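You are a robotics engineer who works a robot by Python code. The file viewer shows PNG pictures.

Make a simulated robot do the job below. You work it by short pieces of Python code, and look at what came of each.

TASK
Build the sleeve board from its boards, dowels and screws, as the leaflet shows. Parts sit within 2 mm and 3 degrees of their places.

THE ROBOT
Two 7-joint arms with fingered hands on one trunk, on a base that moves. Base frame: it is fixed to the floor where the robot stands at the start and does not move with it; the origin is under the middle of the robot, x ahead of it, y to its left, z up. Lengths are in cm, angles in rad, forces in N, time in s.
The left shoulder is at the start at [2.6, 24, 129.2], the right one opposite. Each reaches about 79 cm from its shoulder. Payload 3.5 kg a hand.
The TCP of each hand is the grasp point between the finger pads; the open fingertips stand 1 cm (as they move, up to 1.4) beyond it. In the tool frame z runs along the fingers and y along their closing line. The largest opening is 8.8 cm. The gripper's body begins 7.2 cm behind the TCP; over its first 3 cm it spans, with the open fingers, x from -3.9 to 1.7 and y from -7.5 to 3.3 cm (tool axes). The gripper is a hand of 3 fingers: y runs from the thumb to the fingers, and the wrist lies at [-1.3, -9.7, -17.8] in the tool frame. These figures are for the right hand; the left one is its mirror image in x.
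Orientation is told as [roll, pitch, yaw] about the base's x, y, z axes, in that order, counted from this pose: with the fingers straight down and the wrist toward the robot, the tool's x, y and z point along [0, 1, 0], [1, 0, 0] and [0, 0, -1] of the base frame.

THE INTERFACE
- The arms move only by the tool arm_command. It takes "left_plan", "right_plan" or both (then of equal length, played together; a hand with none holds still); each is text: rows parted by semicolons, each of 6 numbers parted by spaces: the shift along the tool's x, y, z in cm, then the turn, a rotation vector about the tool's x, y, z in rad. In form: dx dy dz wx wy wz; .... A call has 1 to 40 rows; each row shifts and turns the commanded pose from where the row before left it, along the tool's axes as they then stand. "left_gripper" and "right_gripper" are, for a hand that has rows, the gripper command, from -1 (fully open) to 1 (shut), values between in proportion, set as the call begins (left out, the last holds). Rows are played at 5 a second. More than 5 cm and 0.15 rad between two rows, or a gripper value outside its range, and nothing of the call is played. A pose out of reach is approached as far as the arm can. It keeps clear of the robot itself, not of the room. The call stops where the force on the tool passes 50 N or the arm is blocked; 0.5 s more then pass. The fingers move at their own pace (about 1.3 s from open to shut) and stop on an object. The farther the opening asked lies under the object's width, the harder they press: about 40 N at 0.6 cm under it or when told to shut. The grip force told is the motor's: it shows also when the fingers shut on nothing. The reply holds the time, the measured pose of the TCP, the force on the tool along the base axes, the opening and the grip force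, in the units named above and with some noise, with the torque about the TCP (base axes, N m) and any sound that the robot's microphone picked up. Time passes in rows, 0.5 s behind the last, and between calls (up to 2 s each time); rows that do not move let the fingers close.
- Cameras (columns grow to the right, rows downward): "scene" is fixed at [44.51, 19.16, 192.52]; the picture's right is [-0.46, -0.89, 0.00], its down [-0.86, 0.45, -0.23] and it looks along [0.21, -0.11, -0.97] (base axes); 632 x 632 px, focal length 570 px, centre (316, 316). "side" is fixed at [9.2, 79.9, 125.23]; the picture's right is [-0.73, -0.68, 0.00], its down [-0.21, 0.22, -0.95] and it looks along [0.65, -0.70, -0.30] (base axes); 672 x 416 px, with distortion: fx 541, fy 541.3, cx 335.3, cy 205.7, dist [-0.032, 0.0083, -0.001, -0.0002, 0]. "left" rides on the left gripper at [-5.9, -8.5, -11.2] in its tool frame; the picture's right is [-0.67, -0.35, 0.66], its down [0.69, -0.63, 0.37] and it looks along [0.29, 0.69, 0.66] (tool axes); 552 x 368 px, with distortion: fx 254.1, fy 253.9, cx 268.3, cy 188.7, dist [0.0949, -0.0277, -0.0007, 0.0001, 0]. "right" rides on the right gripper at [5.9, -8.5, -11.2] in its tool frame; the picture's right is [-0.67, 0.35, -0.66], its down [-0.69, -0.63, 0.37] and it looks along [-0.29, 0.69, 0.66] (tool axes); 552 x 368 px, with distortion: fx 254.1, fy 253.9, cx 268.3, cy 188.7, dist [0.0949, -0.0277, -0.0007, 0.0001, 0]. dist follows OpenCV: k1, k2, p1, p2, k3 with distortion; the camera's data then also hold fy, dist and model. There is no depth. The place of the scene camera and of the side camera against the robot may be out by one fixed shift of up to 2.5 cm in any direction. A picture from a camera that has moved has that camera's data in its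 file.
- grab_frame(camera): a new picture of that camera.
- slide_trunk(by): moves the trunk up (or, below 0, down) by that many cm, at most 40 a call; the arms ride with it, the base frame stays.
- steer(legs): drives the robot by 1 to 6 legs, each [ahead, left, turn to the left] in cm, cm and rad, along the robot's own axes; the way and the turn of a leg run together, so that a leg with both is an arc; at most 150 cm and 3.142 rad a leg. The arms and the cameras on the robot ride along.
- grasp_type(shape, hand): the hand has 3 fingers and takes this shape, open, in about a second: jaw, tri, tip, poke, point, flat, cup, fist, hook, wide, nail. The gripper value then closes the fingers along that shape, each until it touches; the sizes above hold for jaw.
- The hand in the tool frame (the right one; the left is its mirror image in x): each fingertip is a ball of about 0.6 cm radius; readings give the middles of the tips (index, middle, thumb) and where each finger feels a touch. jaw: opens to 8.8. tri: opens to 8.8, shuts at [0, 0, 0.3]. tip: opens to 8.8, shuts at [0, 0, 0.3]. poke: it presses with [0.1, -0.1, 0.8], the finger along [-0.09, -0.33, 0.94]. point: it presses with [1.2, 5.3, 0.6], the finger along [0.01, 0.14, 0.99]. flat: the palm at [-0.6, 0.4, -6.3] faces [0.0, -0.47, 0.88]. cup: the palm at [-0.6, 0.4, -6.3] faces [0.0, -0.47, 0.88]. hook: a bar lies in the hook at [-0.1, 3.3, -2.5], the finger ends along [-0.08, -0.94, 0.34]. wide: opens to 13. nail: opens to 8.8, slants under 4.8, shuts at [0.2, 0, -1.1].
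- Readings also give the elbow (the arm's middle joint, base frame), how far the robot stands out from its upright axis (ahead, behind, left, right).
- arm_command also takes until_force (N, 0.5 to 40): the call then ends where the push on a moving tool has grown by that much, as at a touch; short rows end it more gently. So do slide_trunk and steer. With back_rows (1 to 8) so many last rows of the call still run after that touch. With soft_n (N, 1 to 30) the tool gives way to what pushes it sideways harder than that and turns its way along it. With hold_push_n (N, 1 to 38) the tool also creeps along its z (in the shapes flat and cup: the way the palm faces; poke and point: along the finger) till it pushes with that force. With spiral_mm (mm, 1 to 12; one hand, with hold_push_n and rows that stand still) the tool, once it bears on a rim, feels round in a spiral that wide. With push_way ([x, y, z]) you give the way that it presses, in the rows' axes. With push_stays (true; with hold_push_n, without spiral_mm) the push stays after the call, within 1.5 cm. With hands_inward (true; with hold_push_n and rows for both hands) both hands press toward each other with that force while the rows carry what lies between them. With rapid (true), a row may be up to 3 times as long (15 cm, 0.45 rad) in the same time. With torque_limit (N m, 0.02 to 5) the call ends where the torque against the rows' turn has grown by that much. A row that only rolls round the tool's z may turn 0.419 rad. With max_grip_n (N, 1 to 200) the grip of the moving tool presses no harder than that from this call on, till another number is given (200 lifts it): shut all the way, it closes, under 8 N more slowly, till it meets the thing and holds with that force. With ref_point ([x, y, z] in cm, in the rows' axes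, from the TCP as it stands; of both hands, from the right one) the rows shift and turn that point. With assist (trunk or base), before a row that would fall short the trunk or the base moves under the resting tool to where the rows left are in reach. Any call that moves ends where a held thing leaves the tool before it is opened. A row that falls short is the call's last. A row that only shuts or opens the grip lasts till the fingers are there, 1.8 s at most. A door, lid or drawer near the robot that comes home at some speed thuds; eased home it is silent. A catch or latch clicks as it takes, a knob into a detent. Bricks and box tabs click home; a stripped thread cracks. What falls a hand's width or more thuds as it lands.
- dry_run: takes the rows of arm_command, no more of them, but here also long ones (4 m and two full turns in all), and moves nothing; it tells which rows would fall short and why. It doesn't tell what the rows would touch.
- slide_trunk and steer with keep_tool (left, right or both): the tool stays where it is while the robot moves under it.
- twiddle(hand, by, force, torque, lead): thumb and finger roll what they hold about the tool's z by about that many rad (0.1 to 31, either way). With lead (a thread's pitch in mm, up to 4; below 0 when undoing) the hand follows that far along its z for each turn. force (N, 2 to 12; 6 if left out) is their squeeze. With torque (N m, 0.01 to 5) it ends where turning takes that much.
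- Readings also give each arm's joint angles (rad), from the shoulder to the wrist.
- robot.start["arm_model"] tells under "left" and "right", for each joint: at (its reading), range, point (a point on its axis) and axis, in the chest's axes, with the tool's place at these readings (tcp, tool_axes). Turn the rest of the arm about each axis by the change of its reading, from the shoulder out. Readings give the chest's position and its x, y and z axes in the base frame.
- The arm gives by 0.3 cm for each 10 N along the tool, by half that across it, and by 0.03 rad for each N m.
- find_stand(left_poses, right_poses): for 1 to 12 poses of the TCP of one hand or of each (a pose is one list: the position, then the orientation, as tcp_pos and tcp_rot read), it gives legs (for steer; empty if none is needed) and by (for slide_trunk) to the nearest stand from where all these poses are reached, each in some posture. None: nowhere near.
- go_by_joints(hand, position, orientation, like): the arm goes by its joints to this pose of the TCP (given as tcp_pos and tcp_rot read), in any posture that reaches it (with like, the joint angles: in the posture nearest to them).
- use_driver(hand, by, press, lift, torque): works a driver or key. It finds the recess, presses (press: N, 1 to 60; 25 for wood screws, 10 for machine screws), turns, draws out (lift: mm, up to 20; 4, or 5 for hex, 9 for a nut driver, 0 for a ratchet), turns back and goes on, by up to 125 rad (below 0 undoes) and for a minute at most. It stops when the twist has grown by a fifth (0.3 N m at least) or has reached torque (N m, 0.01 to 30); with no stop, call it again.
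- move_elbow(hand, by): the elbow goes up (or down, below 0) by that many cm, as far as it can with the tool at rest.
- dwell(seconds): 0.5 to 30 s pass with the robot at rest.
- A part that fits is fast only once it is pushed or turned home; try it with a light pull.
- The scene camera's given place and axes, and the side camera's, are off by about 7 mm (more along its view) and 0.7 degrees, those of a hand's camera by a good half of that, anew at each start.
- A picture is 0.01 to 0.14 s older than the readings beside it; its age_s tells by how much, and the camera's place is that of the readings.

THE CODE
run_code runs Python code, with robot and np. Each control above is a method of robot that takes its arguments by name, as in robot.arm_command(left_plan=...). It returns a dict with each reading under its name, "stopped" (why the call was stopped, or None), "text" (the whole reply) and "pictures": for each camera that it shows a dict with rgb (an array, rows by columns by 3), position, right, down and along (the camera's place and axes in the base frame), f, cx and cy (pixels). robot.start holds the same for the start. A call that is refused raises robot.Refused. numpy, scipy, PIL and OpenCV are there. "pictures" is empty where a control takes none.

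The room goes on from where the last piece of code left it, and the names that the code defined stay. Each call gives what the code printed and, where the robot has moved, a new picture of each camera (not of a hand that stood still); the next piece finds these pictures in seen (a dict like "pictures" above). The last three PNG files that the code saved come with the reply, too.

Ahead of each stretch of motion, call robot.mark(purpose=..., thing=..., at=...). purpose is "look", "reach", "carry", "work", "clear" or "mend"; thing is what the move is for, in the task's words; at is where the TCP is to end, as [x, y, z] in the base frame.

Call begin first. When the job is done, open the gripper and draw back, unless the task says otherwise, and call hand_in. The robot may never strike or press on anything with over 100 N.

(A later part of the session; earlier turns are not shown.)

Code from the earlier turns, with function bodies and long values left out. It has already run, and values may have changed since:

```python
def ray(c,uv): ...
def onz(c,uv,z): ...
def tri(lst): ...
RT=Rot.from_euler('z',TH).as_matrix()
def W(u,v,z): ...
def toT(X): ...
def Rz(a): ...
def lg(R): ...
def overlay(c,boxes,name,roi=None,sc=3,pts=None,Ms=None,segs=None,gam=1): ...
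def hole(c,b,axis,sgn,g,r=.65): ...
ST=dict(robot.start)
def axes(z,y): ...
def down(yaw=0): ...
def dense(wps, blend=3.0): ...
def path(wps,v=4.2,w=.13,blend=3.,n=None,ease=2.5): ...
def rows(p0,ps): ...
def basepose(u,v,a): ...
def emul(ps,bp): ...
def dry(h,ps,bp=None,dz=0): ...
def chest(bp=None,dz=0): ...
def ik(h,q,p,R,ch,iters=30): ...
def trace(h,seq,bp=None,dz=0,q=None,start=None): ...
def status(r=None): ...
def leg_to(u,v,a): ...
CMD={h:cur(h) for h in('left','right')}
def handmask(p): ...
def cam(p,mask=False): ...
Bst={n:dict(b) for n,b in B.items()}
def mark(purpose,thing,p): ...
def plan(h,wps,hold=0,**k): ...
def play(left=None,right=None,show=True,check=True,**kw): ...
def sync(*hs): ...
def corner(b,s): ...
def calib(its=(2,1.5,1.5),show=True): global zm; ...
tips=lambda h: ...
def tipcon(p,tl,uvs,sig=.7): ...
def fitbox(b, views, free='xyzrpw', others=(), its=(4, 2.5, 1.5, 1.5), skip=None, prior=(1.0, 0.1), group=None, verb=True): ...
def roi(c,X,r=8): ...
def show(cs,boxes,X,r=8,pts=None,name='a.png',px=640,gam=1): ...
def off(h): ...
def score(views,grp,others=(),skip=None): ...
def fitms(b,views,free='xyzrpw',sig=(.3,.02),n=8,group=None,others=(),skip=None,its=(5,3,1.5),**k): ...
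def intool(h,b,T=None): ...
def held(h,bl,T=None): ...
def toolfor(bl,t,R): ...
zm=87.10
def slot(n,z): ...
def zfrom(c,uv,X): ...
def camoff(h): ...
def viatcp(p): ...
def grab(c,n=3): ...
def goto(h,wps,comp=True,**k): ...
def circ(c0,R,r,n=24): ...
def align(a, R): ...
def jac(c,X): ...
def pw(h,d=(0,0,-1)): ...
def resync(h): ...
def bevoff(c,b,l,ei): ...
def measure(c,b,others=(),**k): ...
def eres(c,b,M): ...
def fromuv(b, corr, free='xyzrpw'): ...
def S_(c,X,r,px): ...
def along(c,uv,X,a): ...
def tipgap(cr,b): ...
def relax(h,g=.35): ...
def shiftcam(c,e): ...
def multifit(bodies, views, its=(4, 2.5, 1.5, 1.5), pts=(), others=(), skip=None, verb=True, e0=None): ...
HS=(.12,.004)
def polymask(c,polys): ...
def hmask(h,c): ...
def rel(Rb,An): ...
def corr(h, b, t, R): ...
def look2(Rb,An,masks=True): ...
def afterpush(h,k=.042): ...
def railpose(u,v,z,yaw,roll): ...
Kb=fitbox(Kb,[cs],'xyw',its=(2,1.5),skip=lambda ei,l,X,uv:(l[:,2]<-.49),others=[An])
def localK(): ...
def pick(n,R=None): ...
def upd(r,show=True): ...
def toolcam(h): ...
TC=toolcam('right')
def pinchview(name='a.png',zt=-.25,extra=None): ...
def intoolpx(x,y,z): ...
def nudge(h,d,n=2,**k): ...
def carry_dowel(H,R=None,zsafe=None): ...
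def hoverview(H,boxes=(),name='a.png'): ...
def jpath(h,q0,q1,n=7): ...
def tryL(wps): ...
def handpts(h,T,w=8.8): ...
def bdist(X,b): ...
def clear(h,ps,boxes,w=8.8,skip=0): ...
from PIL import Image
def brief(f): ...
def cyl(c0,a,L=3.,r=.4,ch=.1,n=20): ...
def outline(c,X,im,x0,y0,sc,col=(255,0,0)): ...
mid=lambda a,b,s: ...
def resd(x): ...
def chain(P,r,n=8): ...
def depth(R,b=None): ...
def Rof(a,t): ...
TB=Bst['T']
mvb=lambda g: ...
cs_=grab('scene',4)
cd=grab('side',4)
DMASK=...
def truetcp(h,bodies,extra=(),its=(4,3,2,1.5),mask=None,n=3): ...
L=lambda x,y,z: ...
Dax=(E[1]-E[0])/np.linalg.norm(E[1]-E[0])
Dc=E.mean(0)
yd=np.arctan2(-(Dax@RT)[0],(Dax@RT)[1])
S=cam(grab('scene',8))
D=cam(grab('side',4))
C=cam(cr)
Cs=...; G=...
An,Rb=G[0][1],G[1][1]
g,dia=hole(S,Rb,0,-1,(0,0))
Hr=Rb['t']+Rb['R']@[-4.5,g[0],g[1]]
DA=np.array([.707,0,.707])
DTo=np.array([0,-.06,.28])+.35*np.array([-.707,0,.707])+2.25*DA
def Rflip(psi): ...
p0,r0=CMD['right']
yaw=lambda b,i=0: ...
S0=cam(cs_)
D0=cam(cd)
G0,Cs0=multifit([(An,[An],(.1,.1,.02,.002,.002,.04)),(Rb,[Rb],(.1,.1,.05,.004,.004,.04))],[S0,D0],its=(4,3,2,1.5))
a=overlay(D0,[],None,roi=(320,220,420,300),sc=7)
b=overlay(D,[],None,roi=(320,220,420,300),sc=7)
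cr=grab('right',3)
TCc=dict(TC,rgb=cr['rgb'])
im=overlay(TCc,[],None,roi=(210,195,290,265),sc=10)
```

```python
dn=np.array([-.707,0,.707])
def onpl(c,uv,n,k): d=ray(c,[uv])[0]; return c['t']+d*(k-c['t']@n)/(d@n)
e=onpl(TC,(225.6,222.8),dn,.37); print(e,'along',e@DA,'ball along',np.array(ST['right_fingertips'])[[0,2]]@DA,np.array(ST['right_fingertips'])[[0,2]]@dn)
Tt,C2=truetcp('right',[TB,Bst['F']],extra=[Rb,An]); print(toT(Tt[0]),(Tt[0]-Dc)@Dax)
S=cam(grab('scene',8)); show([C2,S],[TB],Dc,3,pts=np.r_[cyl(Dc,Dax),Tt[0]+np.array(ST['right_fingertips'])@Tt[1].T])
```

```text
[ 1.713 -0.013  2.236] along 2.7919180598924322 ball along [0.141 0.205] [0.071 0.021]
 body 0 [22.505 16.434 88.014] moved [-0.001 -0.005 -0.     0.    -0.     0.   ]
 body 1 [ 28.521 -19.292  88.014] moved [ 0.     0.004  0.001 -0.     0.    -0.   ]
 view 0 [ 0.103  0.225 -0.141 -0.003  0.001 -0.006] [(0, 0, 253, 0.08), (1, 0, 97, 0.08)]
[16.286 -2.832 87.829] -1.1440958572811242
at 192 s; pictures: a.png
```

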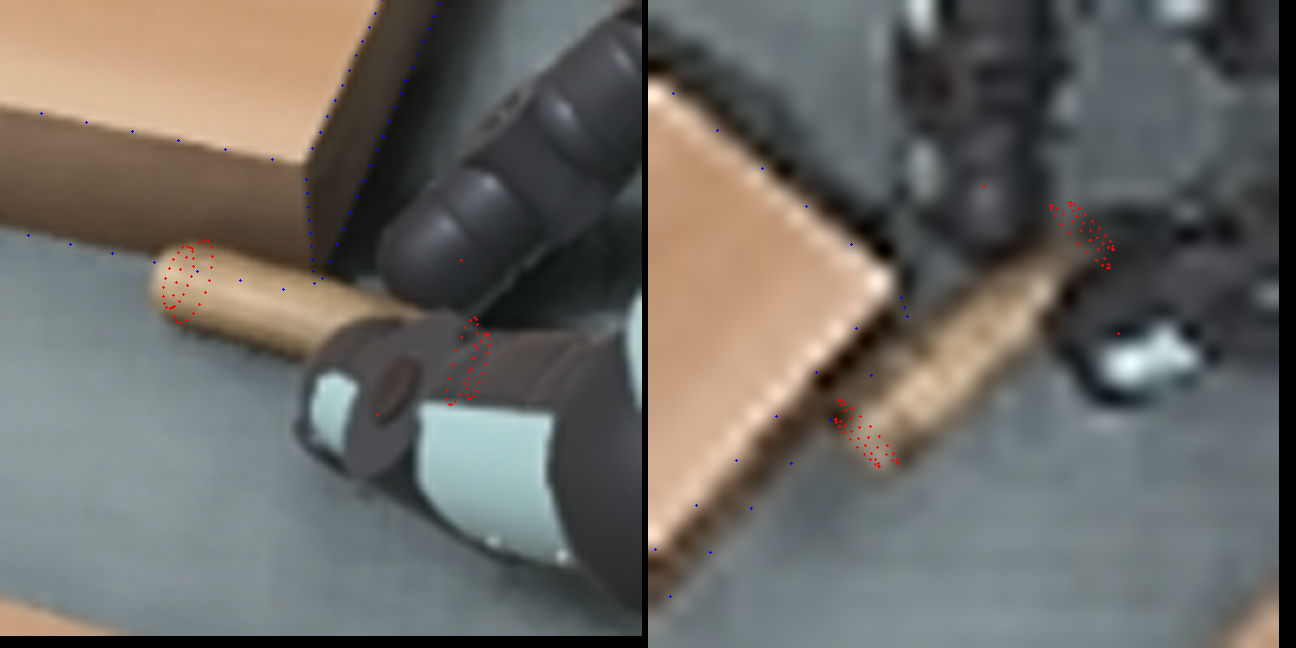

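```python
r=play(right=[CMD['right']]*3,right_gripper=1,max_grip_n=6,hold_push_n=2,push_way=pw('right'))
ft=np.array(ST['right_fingertips']); print(ft,ST.get('right_touch'),ft[[0,2]]@dn)
cr=grab('right',3); TCc=dict(TC,rgb=cr['rgb'])
im=overlay(TCc,[],None,roi=(210,195,290,265),sc=10); outline(TC,cyl(e-1.5*DA,DA),im,210,195,10); Image.fromarray(im).save('a.png')
```

```text
L [ 9.742 27.924 93.94 ] dcmd [ 0.052 -0.037 -0.044] [-0.001 -0.001 -0.002] F [-0.  -0.3 -0.2] M [ 0.03  0.02 -0.02] w 8.8 0.0
R [16.026 -2.815 88.02 ] dcmd [-0.237 -0.131 -0.14 ] [-0.005 -0.002  0.   ] F [ 0.4 -0.3  2.5] M [-0.01  0.03  0.04] w 0.82 5.7
  > right_touch: [[-0.04, 0.25, 0.5], -, [-0.1, -0.29, 0.3]]
  > right joints allow a turn about the tool's z of: [1.047, -1.571]
[[ 0.06  0.68  0.2 ]
 [-0.71 -0.14 -4.91]
 [ 0.06 -0.71  0.03]] [[-0.04, 0.25, 0.5], None, [-0.1, -0.29, 0.3]] [ 0.099 -0.021]
at 193 s; pictures: scene, right, side, a.png
```

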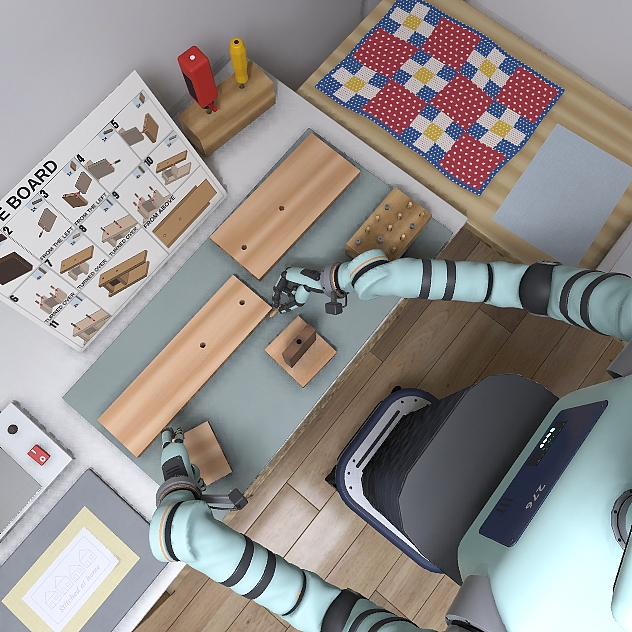

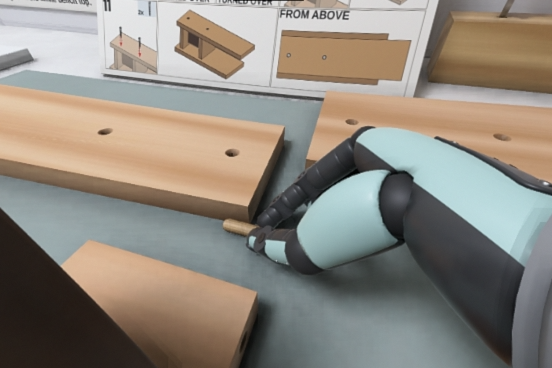

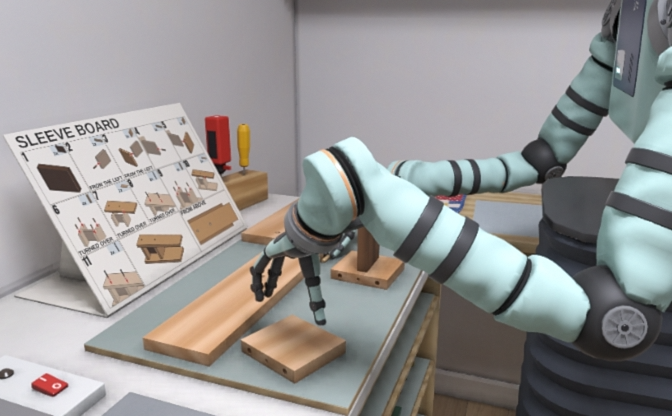

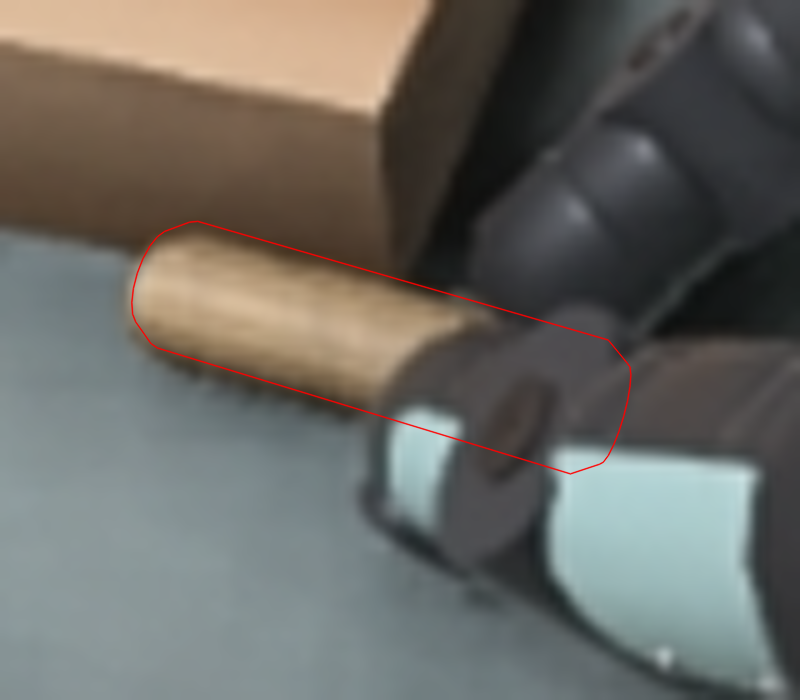

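```python
resync('right'); p0,r0=CMD['right']; Rn=down(yd)
mark('mend','dropped dowel',np.r_[Dc[:2],86.7])
pn=Dc-.7*Dax-Rn@[.22,-.05,0]
ps=[(p0,r0)]*2+plan('right',[(p0+RT@[0,-.3,1.5],mid(r0,Rn,.1)),(np.r_[pn[:2],91.0]+RT@[.3,-.5,0],Rn)],v=1.5,blend=.8,ease=2)
clear('right',ps[-1:],{'rail':Rb,'A':An,'K':Kb,'T':TB},w=8.8); clear('right',ps,{'rail':Rb},w=2)
DA=np.array([1.,0,0]); DTo=np.array([.22+2.2,-.15,-.85])
for psi in(-1.2,-.9,-.6,-.3):
    Rf=RT@Rz(psi)@RT.T@axes([1,0,0],[0,1,0]); pg=Hr+[0,0,.5]-Rf@DTo
    seq=[(W(14,-2,97),Rn),(pg,Rf)]; trace('right',seq); print(psi,np.linalg.norm(lg(Rf@Rn.T)),dry('right',seq)[:60])
```

```text
right {'rail': (2.1, 'row', 0, 'pt', 15), 'A': (1.2, 'row', 0, 'pt', 2), 'K': (15.4, 'row', 0, 'pt', 12), 'T': (1.8, 'row', 0, 'pt', 0)}
right {'rail': (2.0, 'row', 1, 'pt', 15)}
[ 0.6   0.02 -0.57  1.61  0.51 -1.97  1.49] 0.00 0.000 elbow [-14. -22. 105.] wrist [  4.  -2. 115.]
[ 0.77 -0.2  -1.26  1.1   0.12 -2.54  1.13] 0.00 0.000 elbow [-14. -14. 107.] wrist [ -7.  14. 102.]
-1.2 1.62941359489931 every row is in reach
right fingertips at the last pose, as 
[ 0.6   0.02 -0.57  1.61  0.51 -1.97  1.49] 0.00 0.000 elbow [-14. -22. 105.] wrist [  4.  -2. 115.]
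[ 0.81  0.01 -1.45  1.43  0.11 -2.36  1.01] 0.00 0.000 elbow [-11. -19. 107.] wrist [-10.   9. 102.]
-0.9 1.7190387119992772 every row is in reach
right fingertips at the last pose, as 
[ 0.6   0.02 -0.57  1.61  0.51 -1.97  1.49] 0.00 0.000 elbow [-14. -22. 105.] wrist [  4.  -2. 115.]
[ 0.9   0.2  -1.61  1.67  0.03 -2.13  0.94] 0.00 0.000 elbow [ -8. -24. 110.] wrist [-12.   3. 102.]
-0.6 1.8424099475674034 every row is in reach
right fingertips at the last pose, as 
[ 0.6   0.02 -0.57  1.61  0.51 -1.97  1.49] 0.00 0.000 elbow [-14. -22. 105.] wrist [  4.  -2. 115.]
[ 1.01  0.37 -1.75  1.82 -0.15 -1.82  0.9 ] 0.00 0.000 elbow [ -6. -29. 113.] wrist [-11.  -3. 102.]
-0.3 1.9927798407082131 every row is in reach
right fingertips at the last pose, as
at 193 s; pictures: scene, side
```

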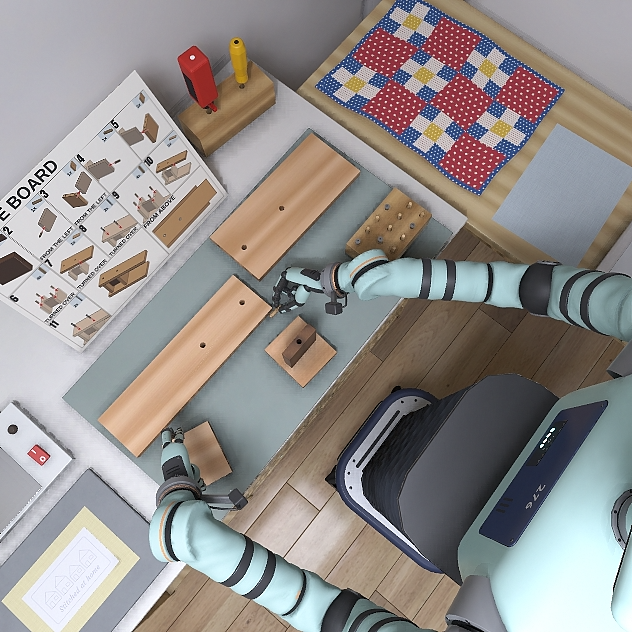

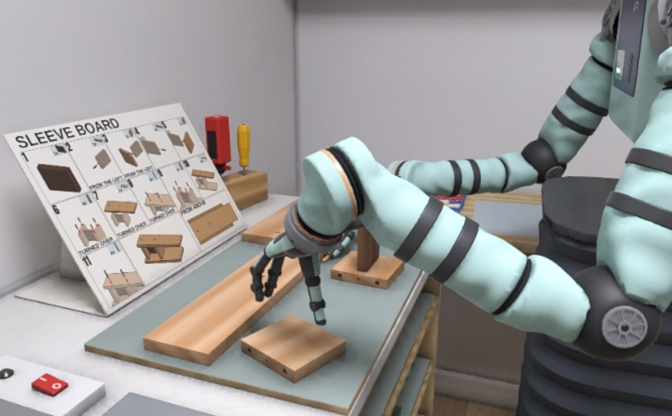

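```python
Tt,C2=truetcp('right',[TB,Bst['F']],extra=[Rb,An])
e=onpl(TC,(225.2,224.0),dn,.47); El=Tt[0]+Tt[1]@e; loc=(El-TB['t'])@TB['R']; print(e,'left end on board frame',loc)
p0,r0=CMD['right']; dl=np.array([-3.2,-16.22,1.3+.03])-loc; print(dl)
d=TB['R']@dl
ps=[(p0+RT@[-.1,0,.5],r0),(p0+RT@[-.15,.05,1.5],r0),(p0+d*[.1,.1,0]+[0,0,d[2]+.45],r0),(p0+d*[.55,.55,0]+[0,0,d[2]+.6],r0),(p0+d*[.95,.95,0]+[0,0,d[2]+.35],r0),(p0+d,r0)]
mark('mend','dropped dowel',p0+d)
r=play(right=ps,max_grip_n=2.2); print(ST['right_fingertips'],ST.get('right_touch'))
Tt,C2=truetcp('right',[TB,Bst['F']],extra=[Rb,An]); S=cam(grab('scene',8)); X=TB['t']+L(-3.2,-17.72,1.3)
show([C2,S],[TB],X,3,pts=cyl(X,Tt[1]@[.707,0,.707]))
```

```text
body 0 [22.504 16.435 88.015] moved [-0.002 -0.005  0.     0.    -0.     0.   ]
 body 1 [ 28.521 -19.293  88.013] moved [ 0.     0.004  0.001 -0.     0.    -0.   ]
 view 0 [ 0.308  0.159 -0.144 -0.004  0.001 -0.006] [(0, 0, 253, 0.1), (1, 0, 97, 0.07)]
[ 1.663 -0.035  2.327] left end on board frame [ -5.379 -16.557  -0.653]
[2.179 0.337 1.983]
STOPPED: stopped in row 4 (right hand): the held thing left the tool; the commanded pose is now the measured one
L [ 9.755 27.93  93.93 ] dcmd [ 0.065 -0.032 -0.054] [-0.001 -0.001 -0.002] F [ 0.5  0.7 -0.5] M [-0.01  0.    0.01] w 8.8 0.0
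R [16.046 -2.921 89.34 ] dcmd [-2.404 -0.511 -0.663] [-0.006  0.002 -0.003] F [-0.5 -0.8  0.6] M [-0.01  0.05  0.04] w 0.0 3.5
  > right joints allow a turn about the tool's z of: [1.047, -1.745]
  > stopped in row 4 (right hand): the held thing left the tool; the commanded pose is now the measured one
[[0.15, 0.43, 0.35], [-0.68, -0.35, -3.98], [0.01, -0.65, 0.29]] None
 body 0 [22.505 16.437 88.014] moved [-0.001 -0.003 -0.     0.     0.     0.   ]
 body 1 [ 28.521 -19.295  88.014] moved [ 0.001  0.002  0.001  0.    -0.    -0.   ]
 view 0 [ 0.106  0.179 -0.273 -0.003 -0.001 -0.003] [(0, 0, 241, 0.11), (1, 0, 88, 0.1)]
at 195 s; pictures: scene, right, side, a.png
```

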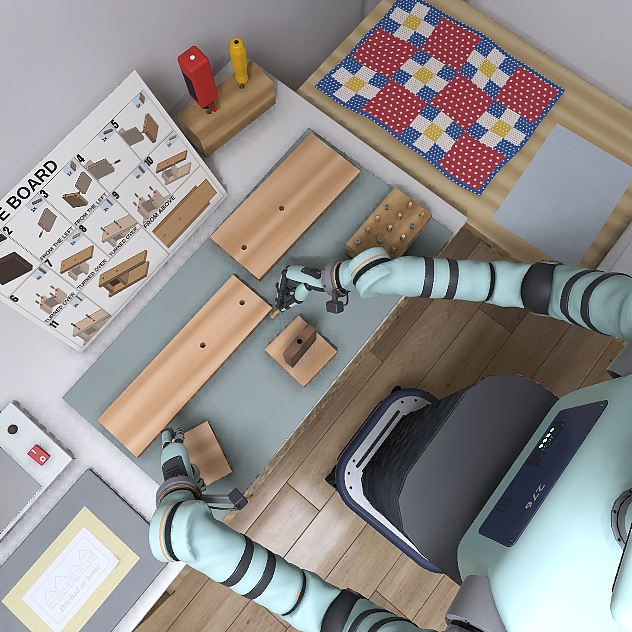

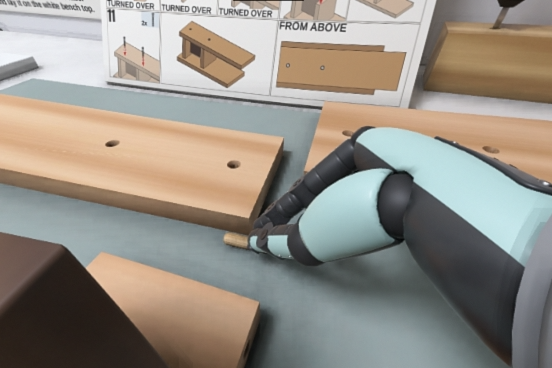

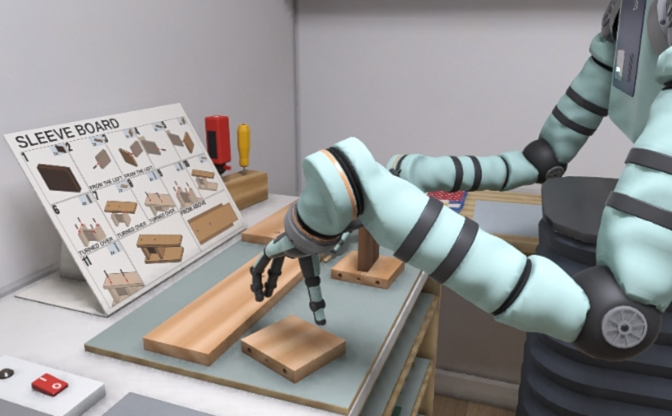

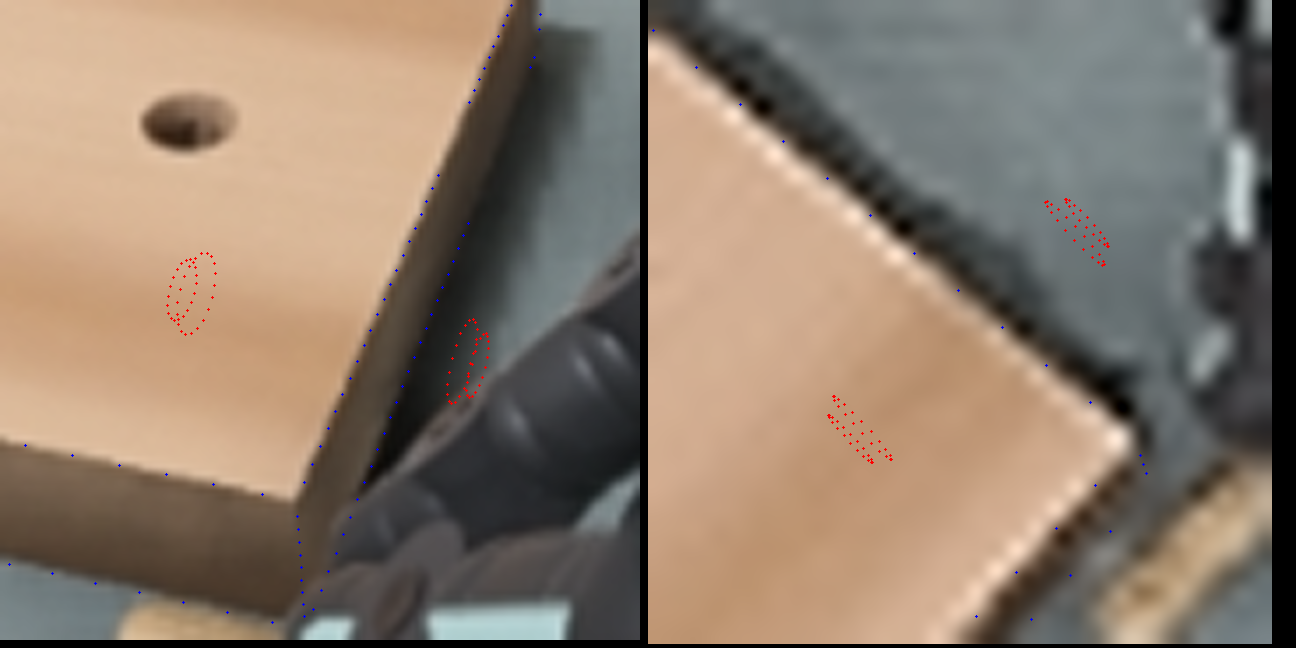

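```python
sync('right'); CMD['right']=(CMD['right'][0],CMD['right'][1])
X=W(16.2,-1.5,zm+.4); show([C2,S],[TB],X,3,px=720)
print(roi(S,X,3),roi(C2,X,3))
```

```text
(np.float64(260.54080986034876), np.float64(296.1587747037878), np.float64(291.9927258372636), np.float64(327.61069068070265)) (np.float64(201.53779559425166), np.float64(196.21120614515033), np.float64(294.4013928448371), np.float64(289.0748033957358))
at 195 s; pictures: a.png
```

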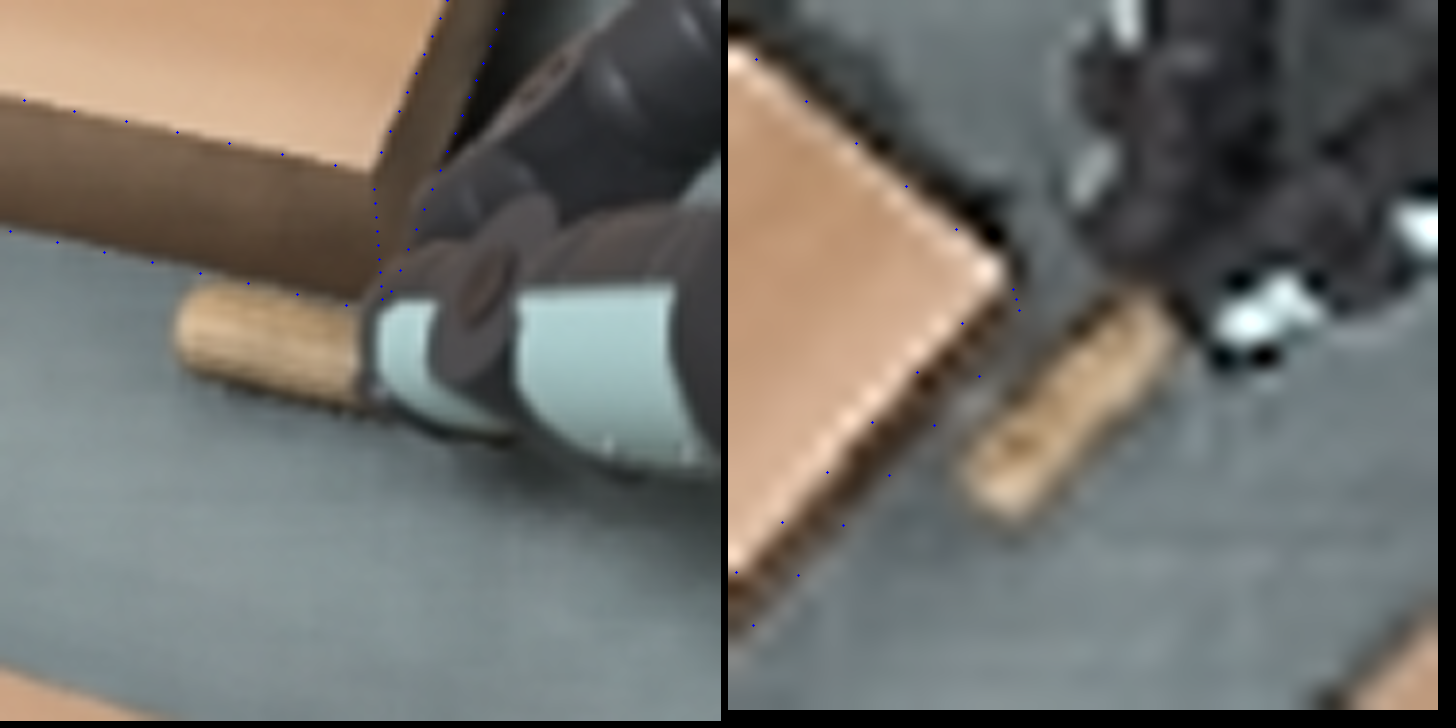

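```python
El=tri([(S,[np.array([985-728,500])/(720/31.45)+[260,296]]),(C2,[np.array([180,327])/(720/92.86)+[201,196]])]); print(toT(El),(El-TB['t'])@TB['R'])
El=onz(S,[np.array([985-728,500])/(720/31.45)+[260,296]],zm+.42)[0]; Em=onz(S,[np.array([1150-728,310])/(720/31.45)+[260,296]],zm+.42)[0]
Dax=(El-Em)/np.linalg.norm(El-Em); print((El-TB['t'])@TB['R'],Dax@RT)
pin=El-2.08*Dax; pin[2]=zm+.76
Rw=RT@Rz(-.2)@RT.T@axes([0,.707,-.707],[1,0,0]); PT=np.array([0,-.05,.28]); d=pin-(Tt[0]+Tt[1]@PT); print(d@RT)
p0,r0=CMD['right']; pg=p0+r0@PT+d-Rw@PT; Rw=Rw@Tt[1].T@r0@np.eye(3) if False else Rw
mark('mend','dropped dowel',pg)
ps=[(p0,r0)]+plan('right',[(p0+(pg-p0)*[.8,.8,.1],Rw),(pg,Rw)],v=.5,w=.05,blend=.3,ease=1.5)
r=play(right=ps,right_gripper=.62,until_force=6); print(ST['right_fingertips'],ST.get('right_touch'))
Tt,C2=truetcp('right',[TB,Bst['F']],extra=[Rb,An]); S=cam(grab('scene',8)); X=El-1.5*Dax
ft=Tt[0]+np.array(ST['right_fingertips'])@Tt[1].T; print('from left end',(El-ft[[0,2]])@Dax,'side',(ft[[0,2]]-El)@np.cross(Dax,[0,0,1]),'height',ft[[0,2],2]-zm)
show([C2,S],[TB],X,3,px=720,pts=np.r_[cyl(X,Dax),ft])
```

```text
[16.155  0.025 87.588] [ -5.869 -16.593  -0.426]
[ -5.835 -16.619  -0.481] [0.008 1.    0.   ]
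[ 0.029  0.52  -0.994]
L [ 9.75  27.943 93.93 ] dcmd [ 0.06  -0.018 -0.054] [-0.001 -0.001 -0.002] F [-0.4 -0.4 -1.1] M [-0.   -0.01  0.01] w 8.8 0.0
R [15.979 -2.338 88.32 ] dcmd [-0.08   0.065 -0.025] [-0.004 -0.001  0.003] F [-0.2 -0.4  0.7] M [-0.01 -0.01 -0.01] w 1.63 0.1
  > right joints allow a turn about the tool's z of: [0.698, -1.745]
[[-0.01, 1.37, 0.29], [-0.68, -0.35, -3.98], [0.03, -1.62, 0.27]] None
 body 0 [22.505 16.438 88.016] moved [-0.001 -0.002  0.001  0.    -0.     0.   ]
 body 1 [ 28.52  -19.296  88.012] moved [-0.     0.001 -0.    -0.     0.    -0.   ]
 view 0 [ 0.169  0.133 -0.226 -0.001  0.001 -0.004] [(0, 0, 226, 0.12), (1, 0, 101, 0.09)]
from left end [2.315 1.729] side [ 1.35  -1.582] height [0.754 0.795]
at 197 s; pictures: scene, right, side, a.png
```

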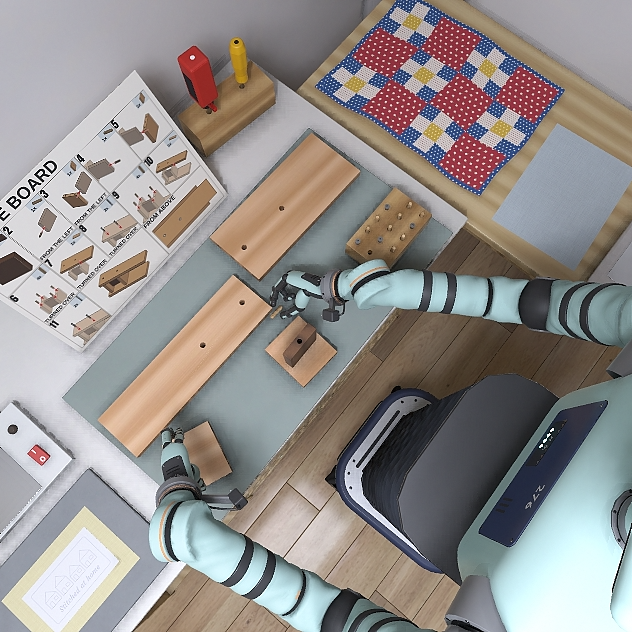

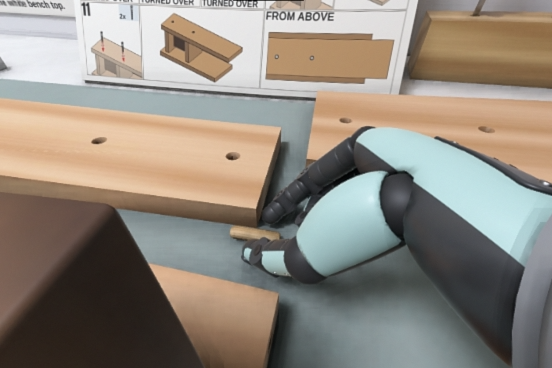

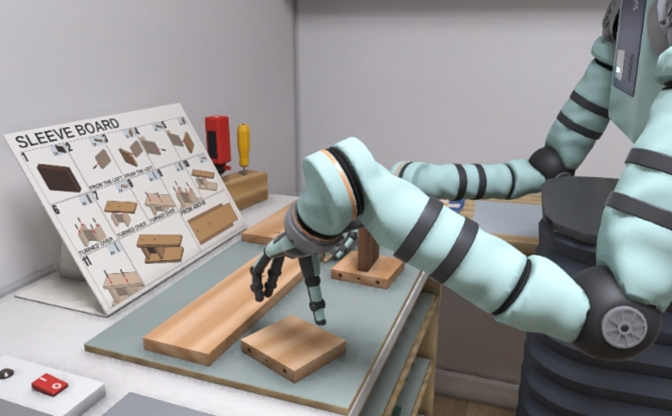

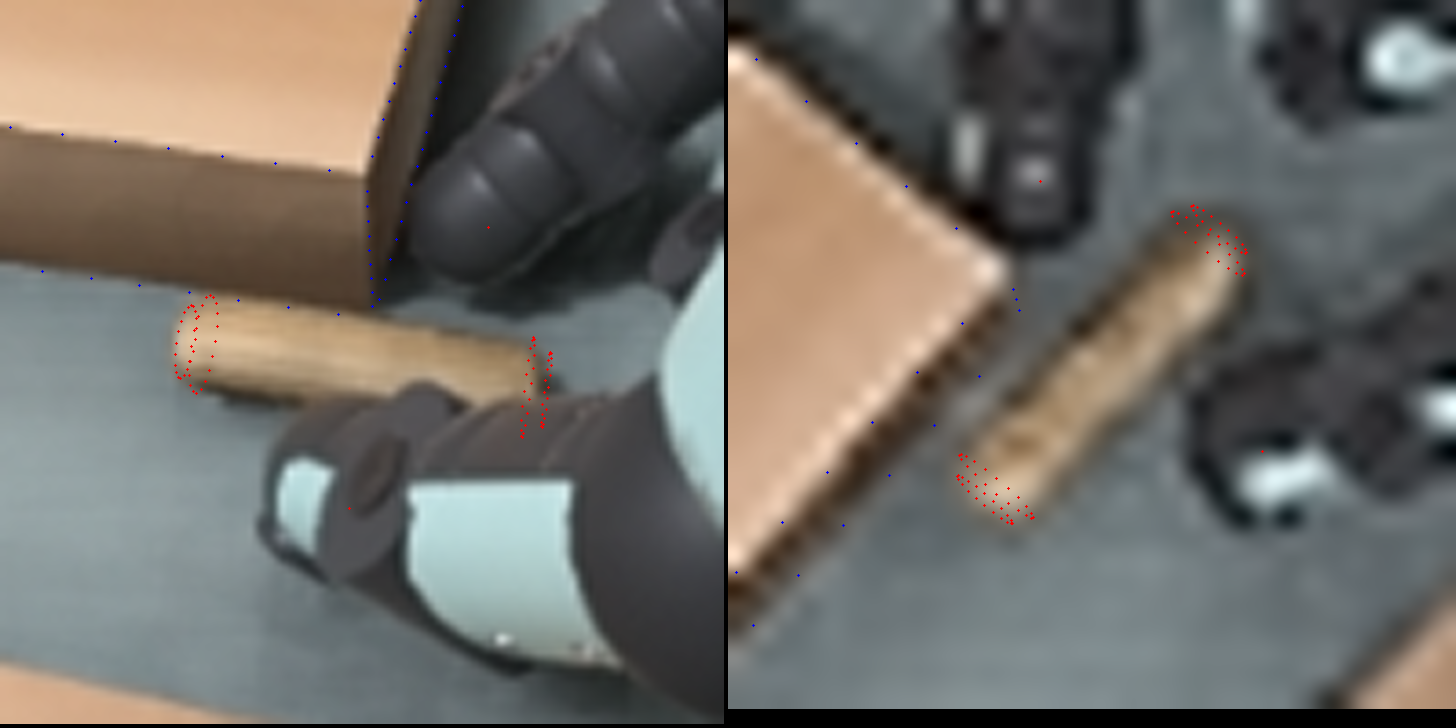

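```python
r=play(right=[CMD['right']]*3,hold_push_n=5,push_way=pw('right'),show=False)
r=play(right=[CMD['right']]*5,right_gripper=1,max_grip_n=7.5,hold_push_n=5,push_way=pw('right'))
ft=np.array(ST['right_fingertips']); print(ft,ST.get('right_touch'),ft[[0,2]]@dn)
Tt,C2=truetcp('right',[TB,Bst['F']],extra=[Rb,An]); S=cam(grab('scene',8))
ft=Tt[0]+ft@Tt[1].T; print('from left end',(El-ft[[0,2]])@Dax,'side',(ft[[0,2]]-El)@np.cross(Dax,[0,0,1]),'height',ft[[0,2],2]-zm)
show([C2,S],[TB],X,3,px=720,pts=np.r_[cyl(X,Dax),ft])
```

```text
L [ 9.728 27.941 93.94 ] dcmd [ 0.038 -0.02  -0.044] [-0.001 -0.001 -0.002] F [ 0.2  0.1 -0.6] M [-0.02 -0.05  0.01] w 8.8 0.0
R [16.25  -2.366 88.01 ] dcmd [ 0.191  0.037 -0.335] [-0.002 -0.004  0.003] F [ 0.4 -0.6  3.6] M [-0.02  0.01 -0.01] w 0.21 7.9
  > right_touch: [[0.03, 0.44, 0.49], -, [-0.02, -0.21, 0.38]]
  > right joints allow a turn about the tool's z of: [0.698, -1.745]
[[ 0.08  0.7   0.23]
 [-0.7  -0.33 -4.35]
 [ 0.04 -0.53  0.22]] [[0.03, 0.44, 0.49], None, [-0.02, -0.21, 0.38]] [0.106 0.127]
 body 0 [22.506 16.437 88.015] moved [ 0.    -0.002  0.     0.     0.     0.   ]
 body 1 [ 28.521 -19.295  88.013] moved [ 0.     0.001  0.    -0.     0.    -0.   ]
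 view 0 [-0.087  0.156 -0.076 -0.     0.001 -0.004] [(0, 0, 219, 0.11), (1, 0, 101, 0.1)]
from left end [2.168 1.967] side [ 0.717 -0.497] height [0.708 0.683]
at 200 s; pictures: scene, right, side, a.png
```

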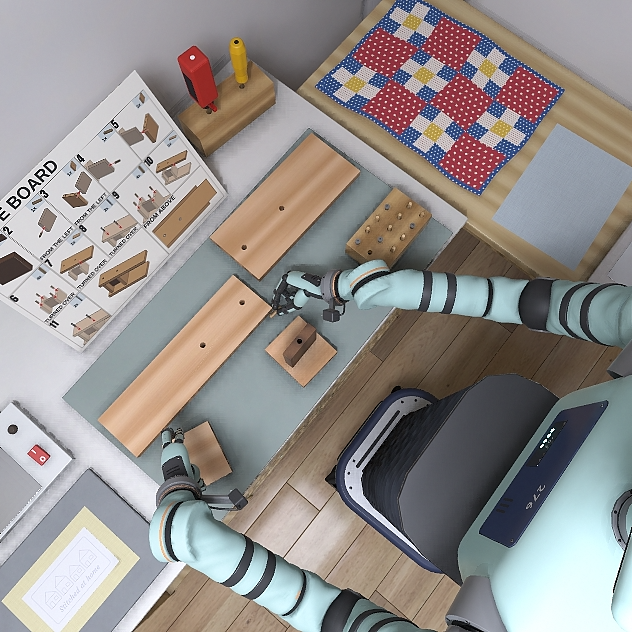

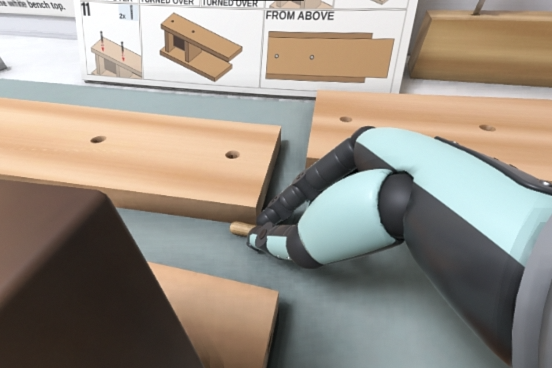

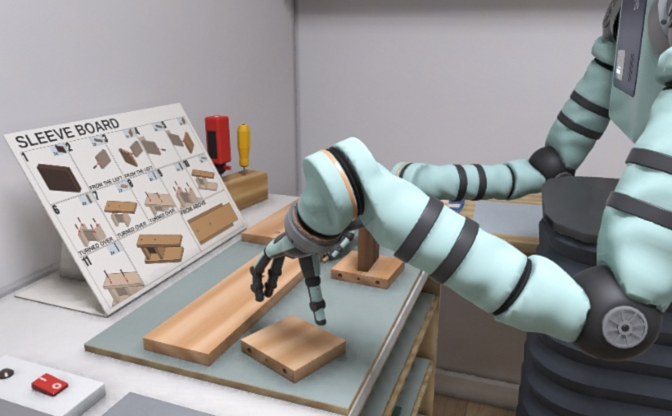

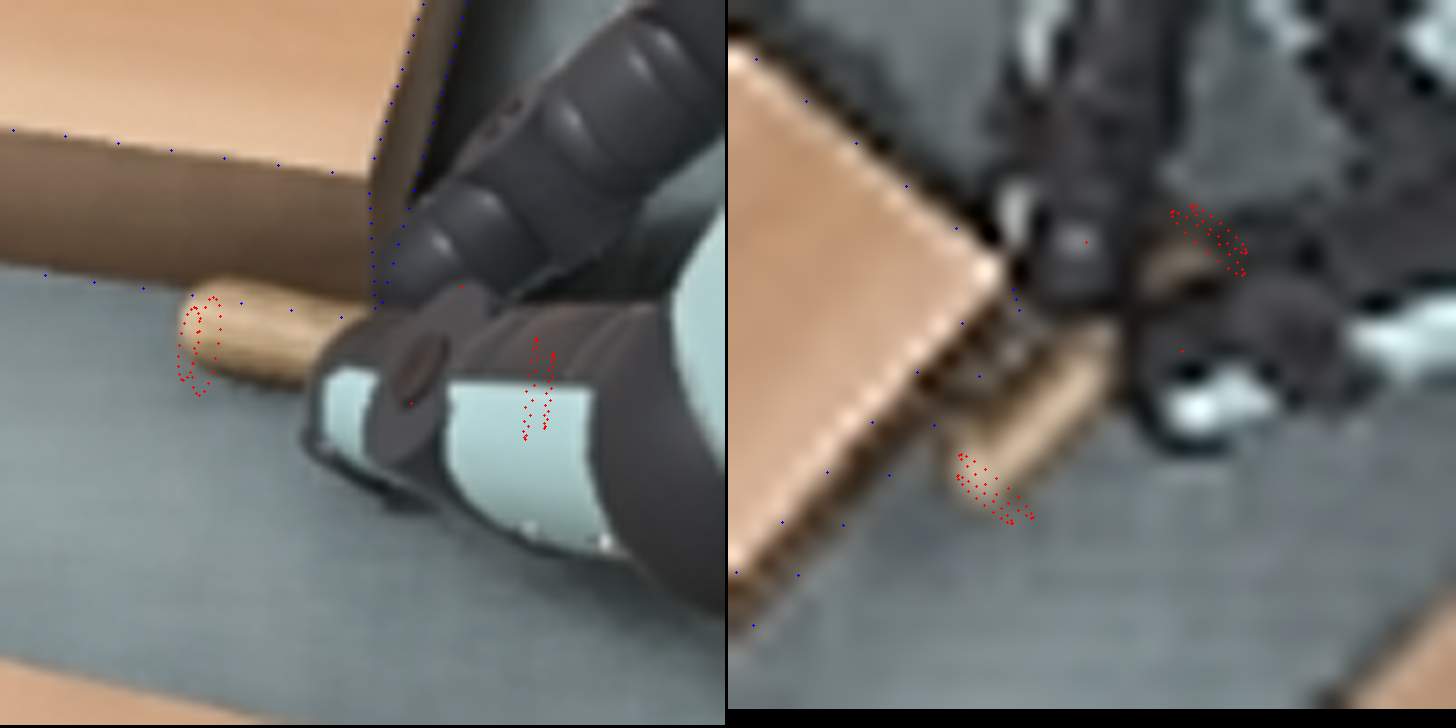

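```python
r=play(right=[CMD['right']]*3,max_grip_n=2,hold_push_n=4,push_way=pw('right'))
ft=np.array(ST['right_fingertips']); print(ft,ST.get('right_touch'),ft[[0,2]]@dn)
Tt,C2=truetcp('right',[TB,Bst['F']],extra=[Rb,An]); S=cam(grab('scene',8))
ft=Tt[0]+ft@Tt[1].T; print('from left end',(El-ft[[0,2]])@Dax,'side',(ft[[0,2]]-El)@np.cross(Dax,[0,0,1]),'height',ft[[0,2],2]-zm)
show([C2,S],[TB],X,3,px=720,pts=np.r_[cyl(X,Dax),ft]); print(roi(C2,X,3))
```

```text
L [ 9.75  27.943 93.93 ] dcmd [ 0.06  -0.018 -0.054] [-0.001 -0.001 -0.002] F [0.4 0.7 0.1] M [ 0.01 -0.    0.  ] w 8.8 0.2
R [16.263 -2.361 87.99 ] dcmd [ 0.204  0.042 -0.355] [-0.002 -0.004  0.003] F [ 1.1 -0.6  3.8] M [ 0.01 -0.02 -0.01] w 0.38 2.3
  > right_touch: [[-0.25, 0.54, 0.73], -, [-0.17, -0.3, 0.48]]
  > right joints allow a turn about the tool's z of: [0.698, -1.745]
[[ 0.09  0.81  0.31]
 [-0.7  -0.33 -4.35]
 [ 0.12 -0.68  0.19]] [[-0.25, 0.54, 0.73], None, [-0.17, -0.3, 0.48]] [0.156 0.049]
 body 0 [22.506 16.438 88.015] moved [ 0.    -0.001 -0.     0.     0.     0.   ]
 body 1 [ 28.521 -19.296  88.013] moved [ 0.     0.001  0.    -0.    -0.    -0.   ]
 view 0 [-0.087  0.154 -0.073 -0.     0.001 -0.004] [(0, 0, 222, 0.11), (1, 0, 101, 0.07)]
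from left end [2.124 1.901] side [ 0.847 -0.628] height [0.638 0.739]
(np.float64(205.8957529348971), np.float64(183.7851963071844), np.float64(305.4159471905859), np.float64(283.3053905628732))
at 201 s; pictures: scene, side, a.png
```

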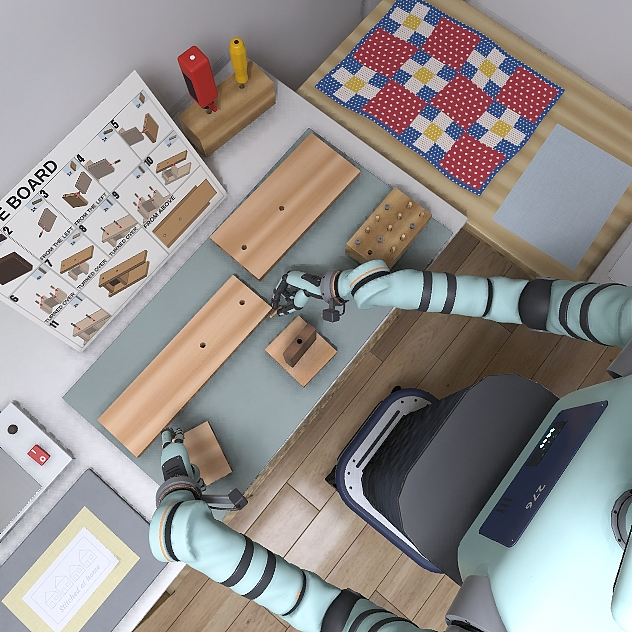

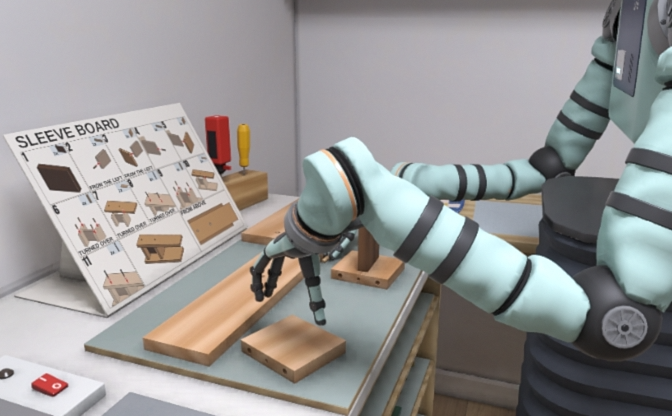

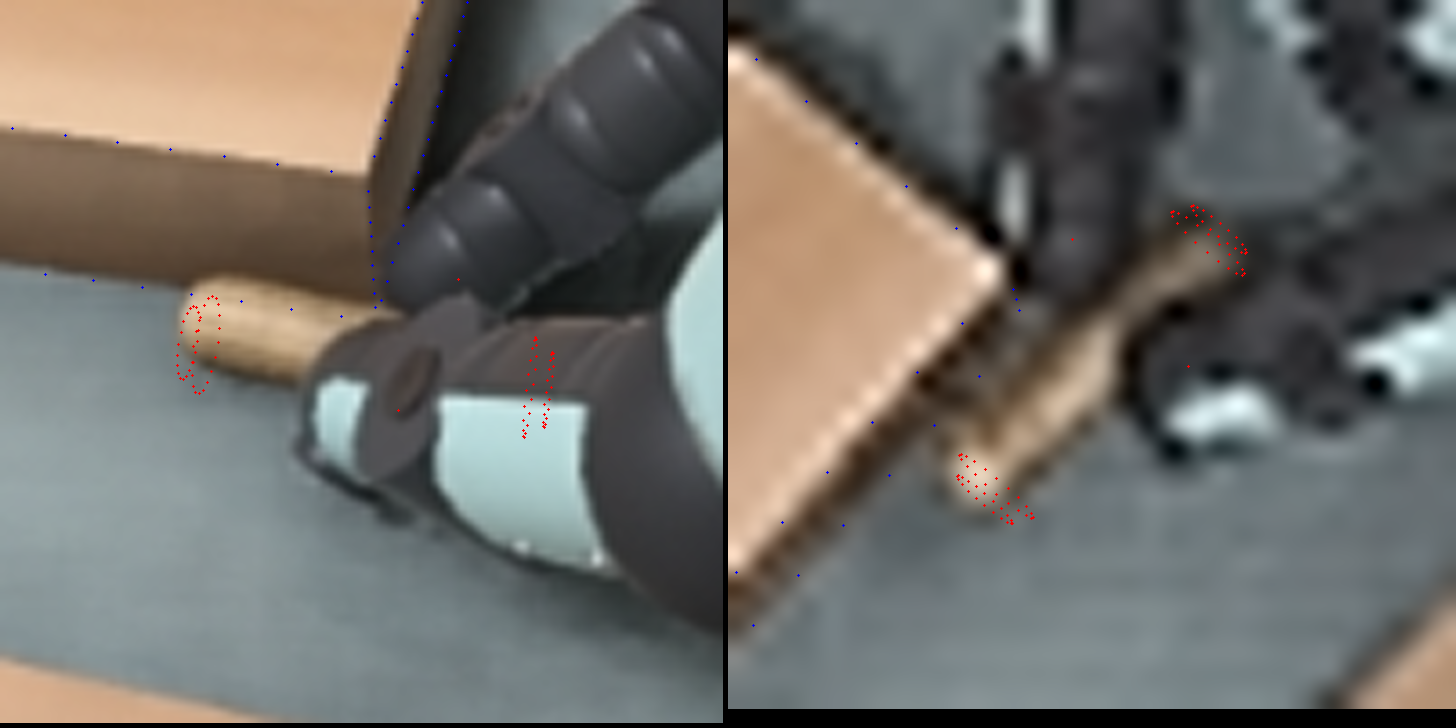

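```python
resync('right'); p0,r0=CMD['right']; PT=np.array([.1,.05,.25])
d=L(2.4,.35,1.93); r1=Rz(.14)@r0; q0_=p0+r0@PT
wp=[(L(-.05,-.05,.45),0),(L(-.1,-.15,1.4),0),(L(.1,-.1,2.35),.15),(L(1.2,.1,2.55),.6),(L(2.25,.3,2.3),.95),(d,1)]
ps=[(q0_+a-mid(r0,r1,s)@PT,mid(r0,r1,s)) for a,s in wp]
r=play(right=ps); print(ST['right_fingertips'],ST.get('right_touch'))
Tt,C2=truetcp('right',[TB,Bst['F']],extra=[Rb,An]); S=cam(grab('scene',8)); X=TB['t']+L(-3.3,-17.75,1.3)
ft=Tt[0]+np.array(ST['right_fingertips'])@Tt[1].T; print((ft-TB['t'])@TB['R'])
show([C2,S],[TB],X,3,px=720,pts=np.r_[cyl(X,Tt[1]@[.707,0,.707]),ft]); print(roi(C2,X,3),roi(S,X,3))
```

```text
STOPPED: stopped in row 4 (right hand): the held thing left the tool; the commanded pose is now the measured one
L [ 9.75  27.943 93.94 ] dcmd [ 0.06  -0.018 -0.044] [-0.002 -0.001 -0.002] F [ 1.   0.9 -0.3] M [ 0.03 -0.    0.  ] w 8.8 0.1
R [16.042 -2.42  89.54 ] dcmd [-2.459 -0.284 -0.38 ] [-0.006  0.002 -0.14 ] F [-0.2  0.1 -0.3] M [-0.01 -0.02  0.02] w 0.01 1.6
  > right joints allow a turn about the tool's z of: [0.698, -1.92]
  > stopped in row 4 (right hand): the held thing left the tool; the commanded pose is now the measured one
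[[0.12, 0.53, 0.42], [-0.79, -0.27, -4.0], [-0.02, -0.43, 0.26]] None
 body 0 [22.506 16.44  88.016] moved [-0.     0.     0.001 -0.     0.     0.   ]
 body 1 [ 28.521 -19.298  88.013] moved [ 0.    -0.001  0.     0.    -0.    -0.   ]
 view 0 [ 0.037  0.065 -0.268 -0.001 -0.001 -0.003] [(0, 0, 230, 0.11), (1, 0, 94, 0.11)]
[[ -5.271 -18.734   1.049]
 [ -6.709 -22.289   3.559]
 [ -6.253 -18.777   1.065]]
(np.float64(210.92183874784027), np.float64(152.2554700346153), np.float64(301.8172154781437), np.float64(243.15084676491875)) (np.float64(248.54894798806887), np.float64(286.7414546371546), np.float64(280.36350397740273), np.float64(318.55601062648844))
at 203 s; pictures: scene, right, side, a.png
```

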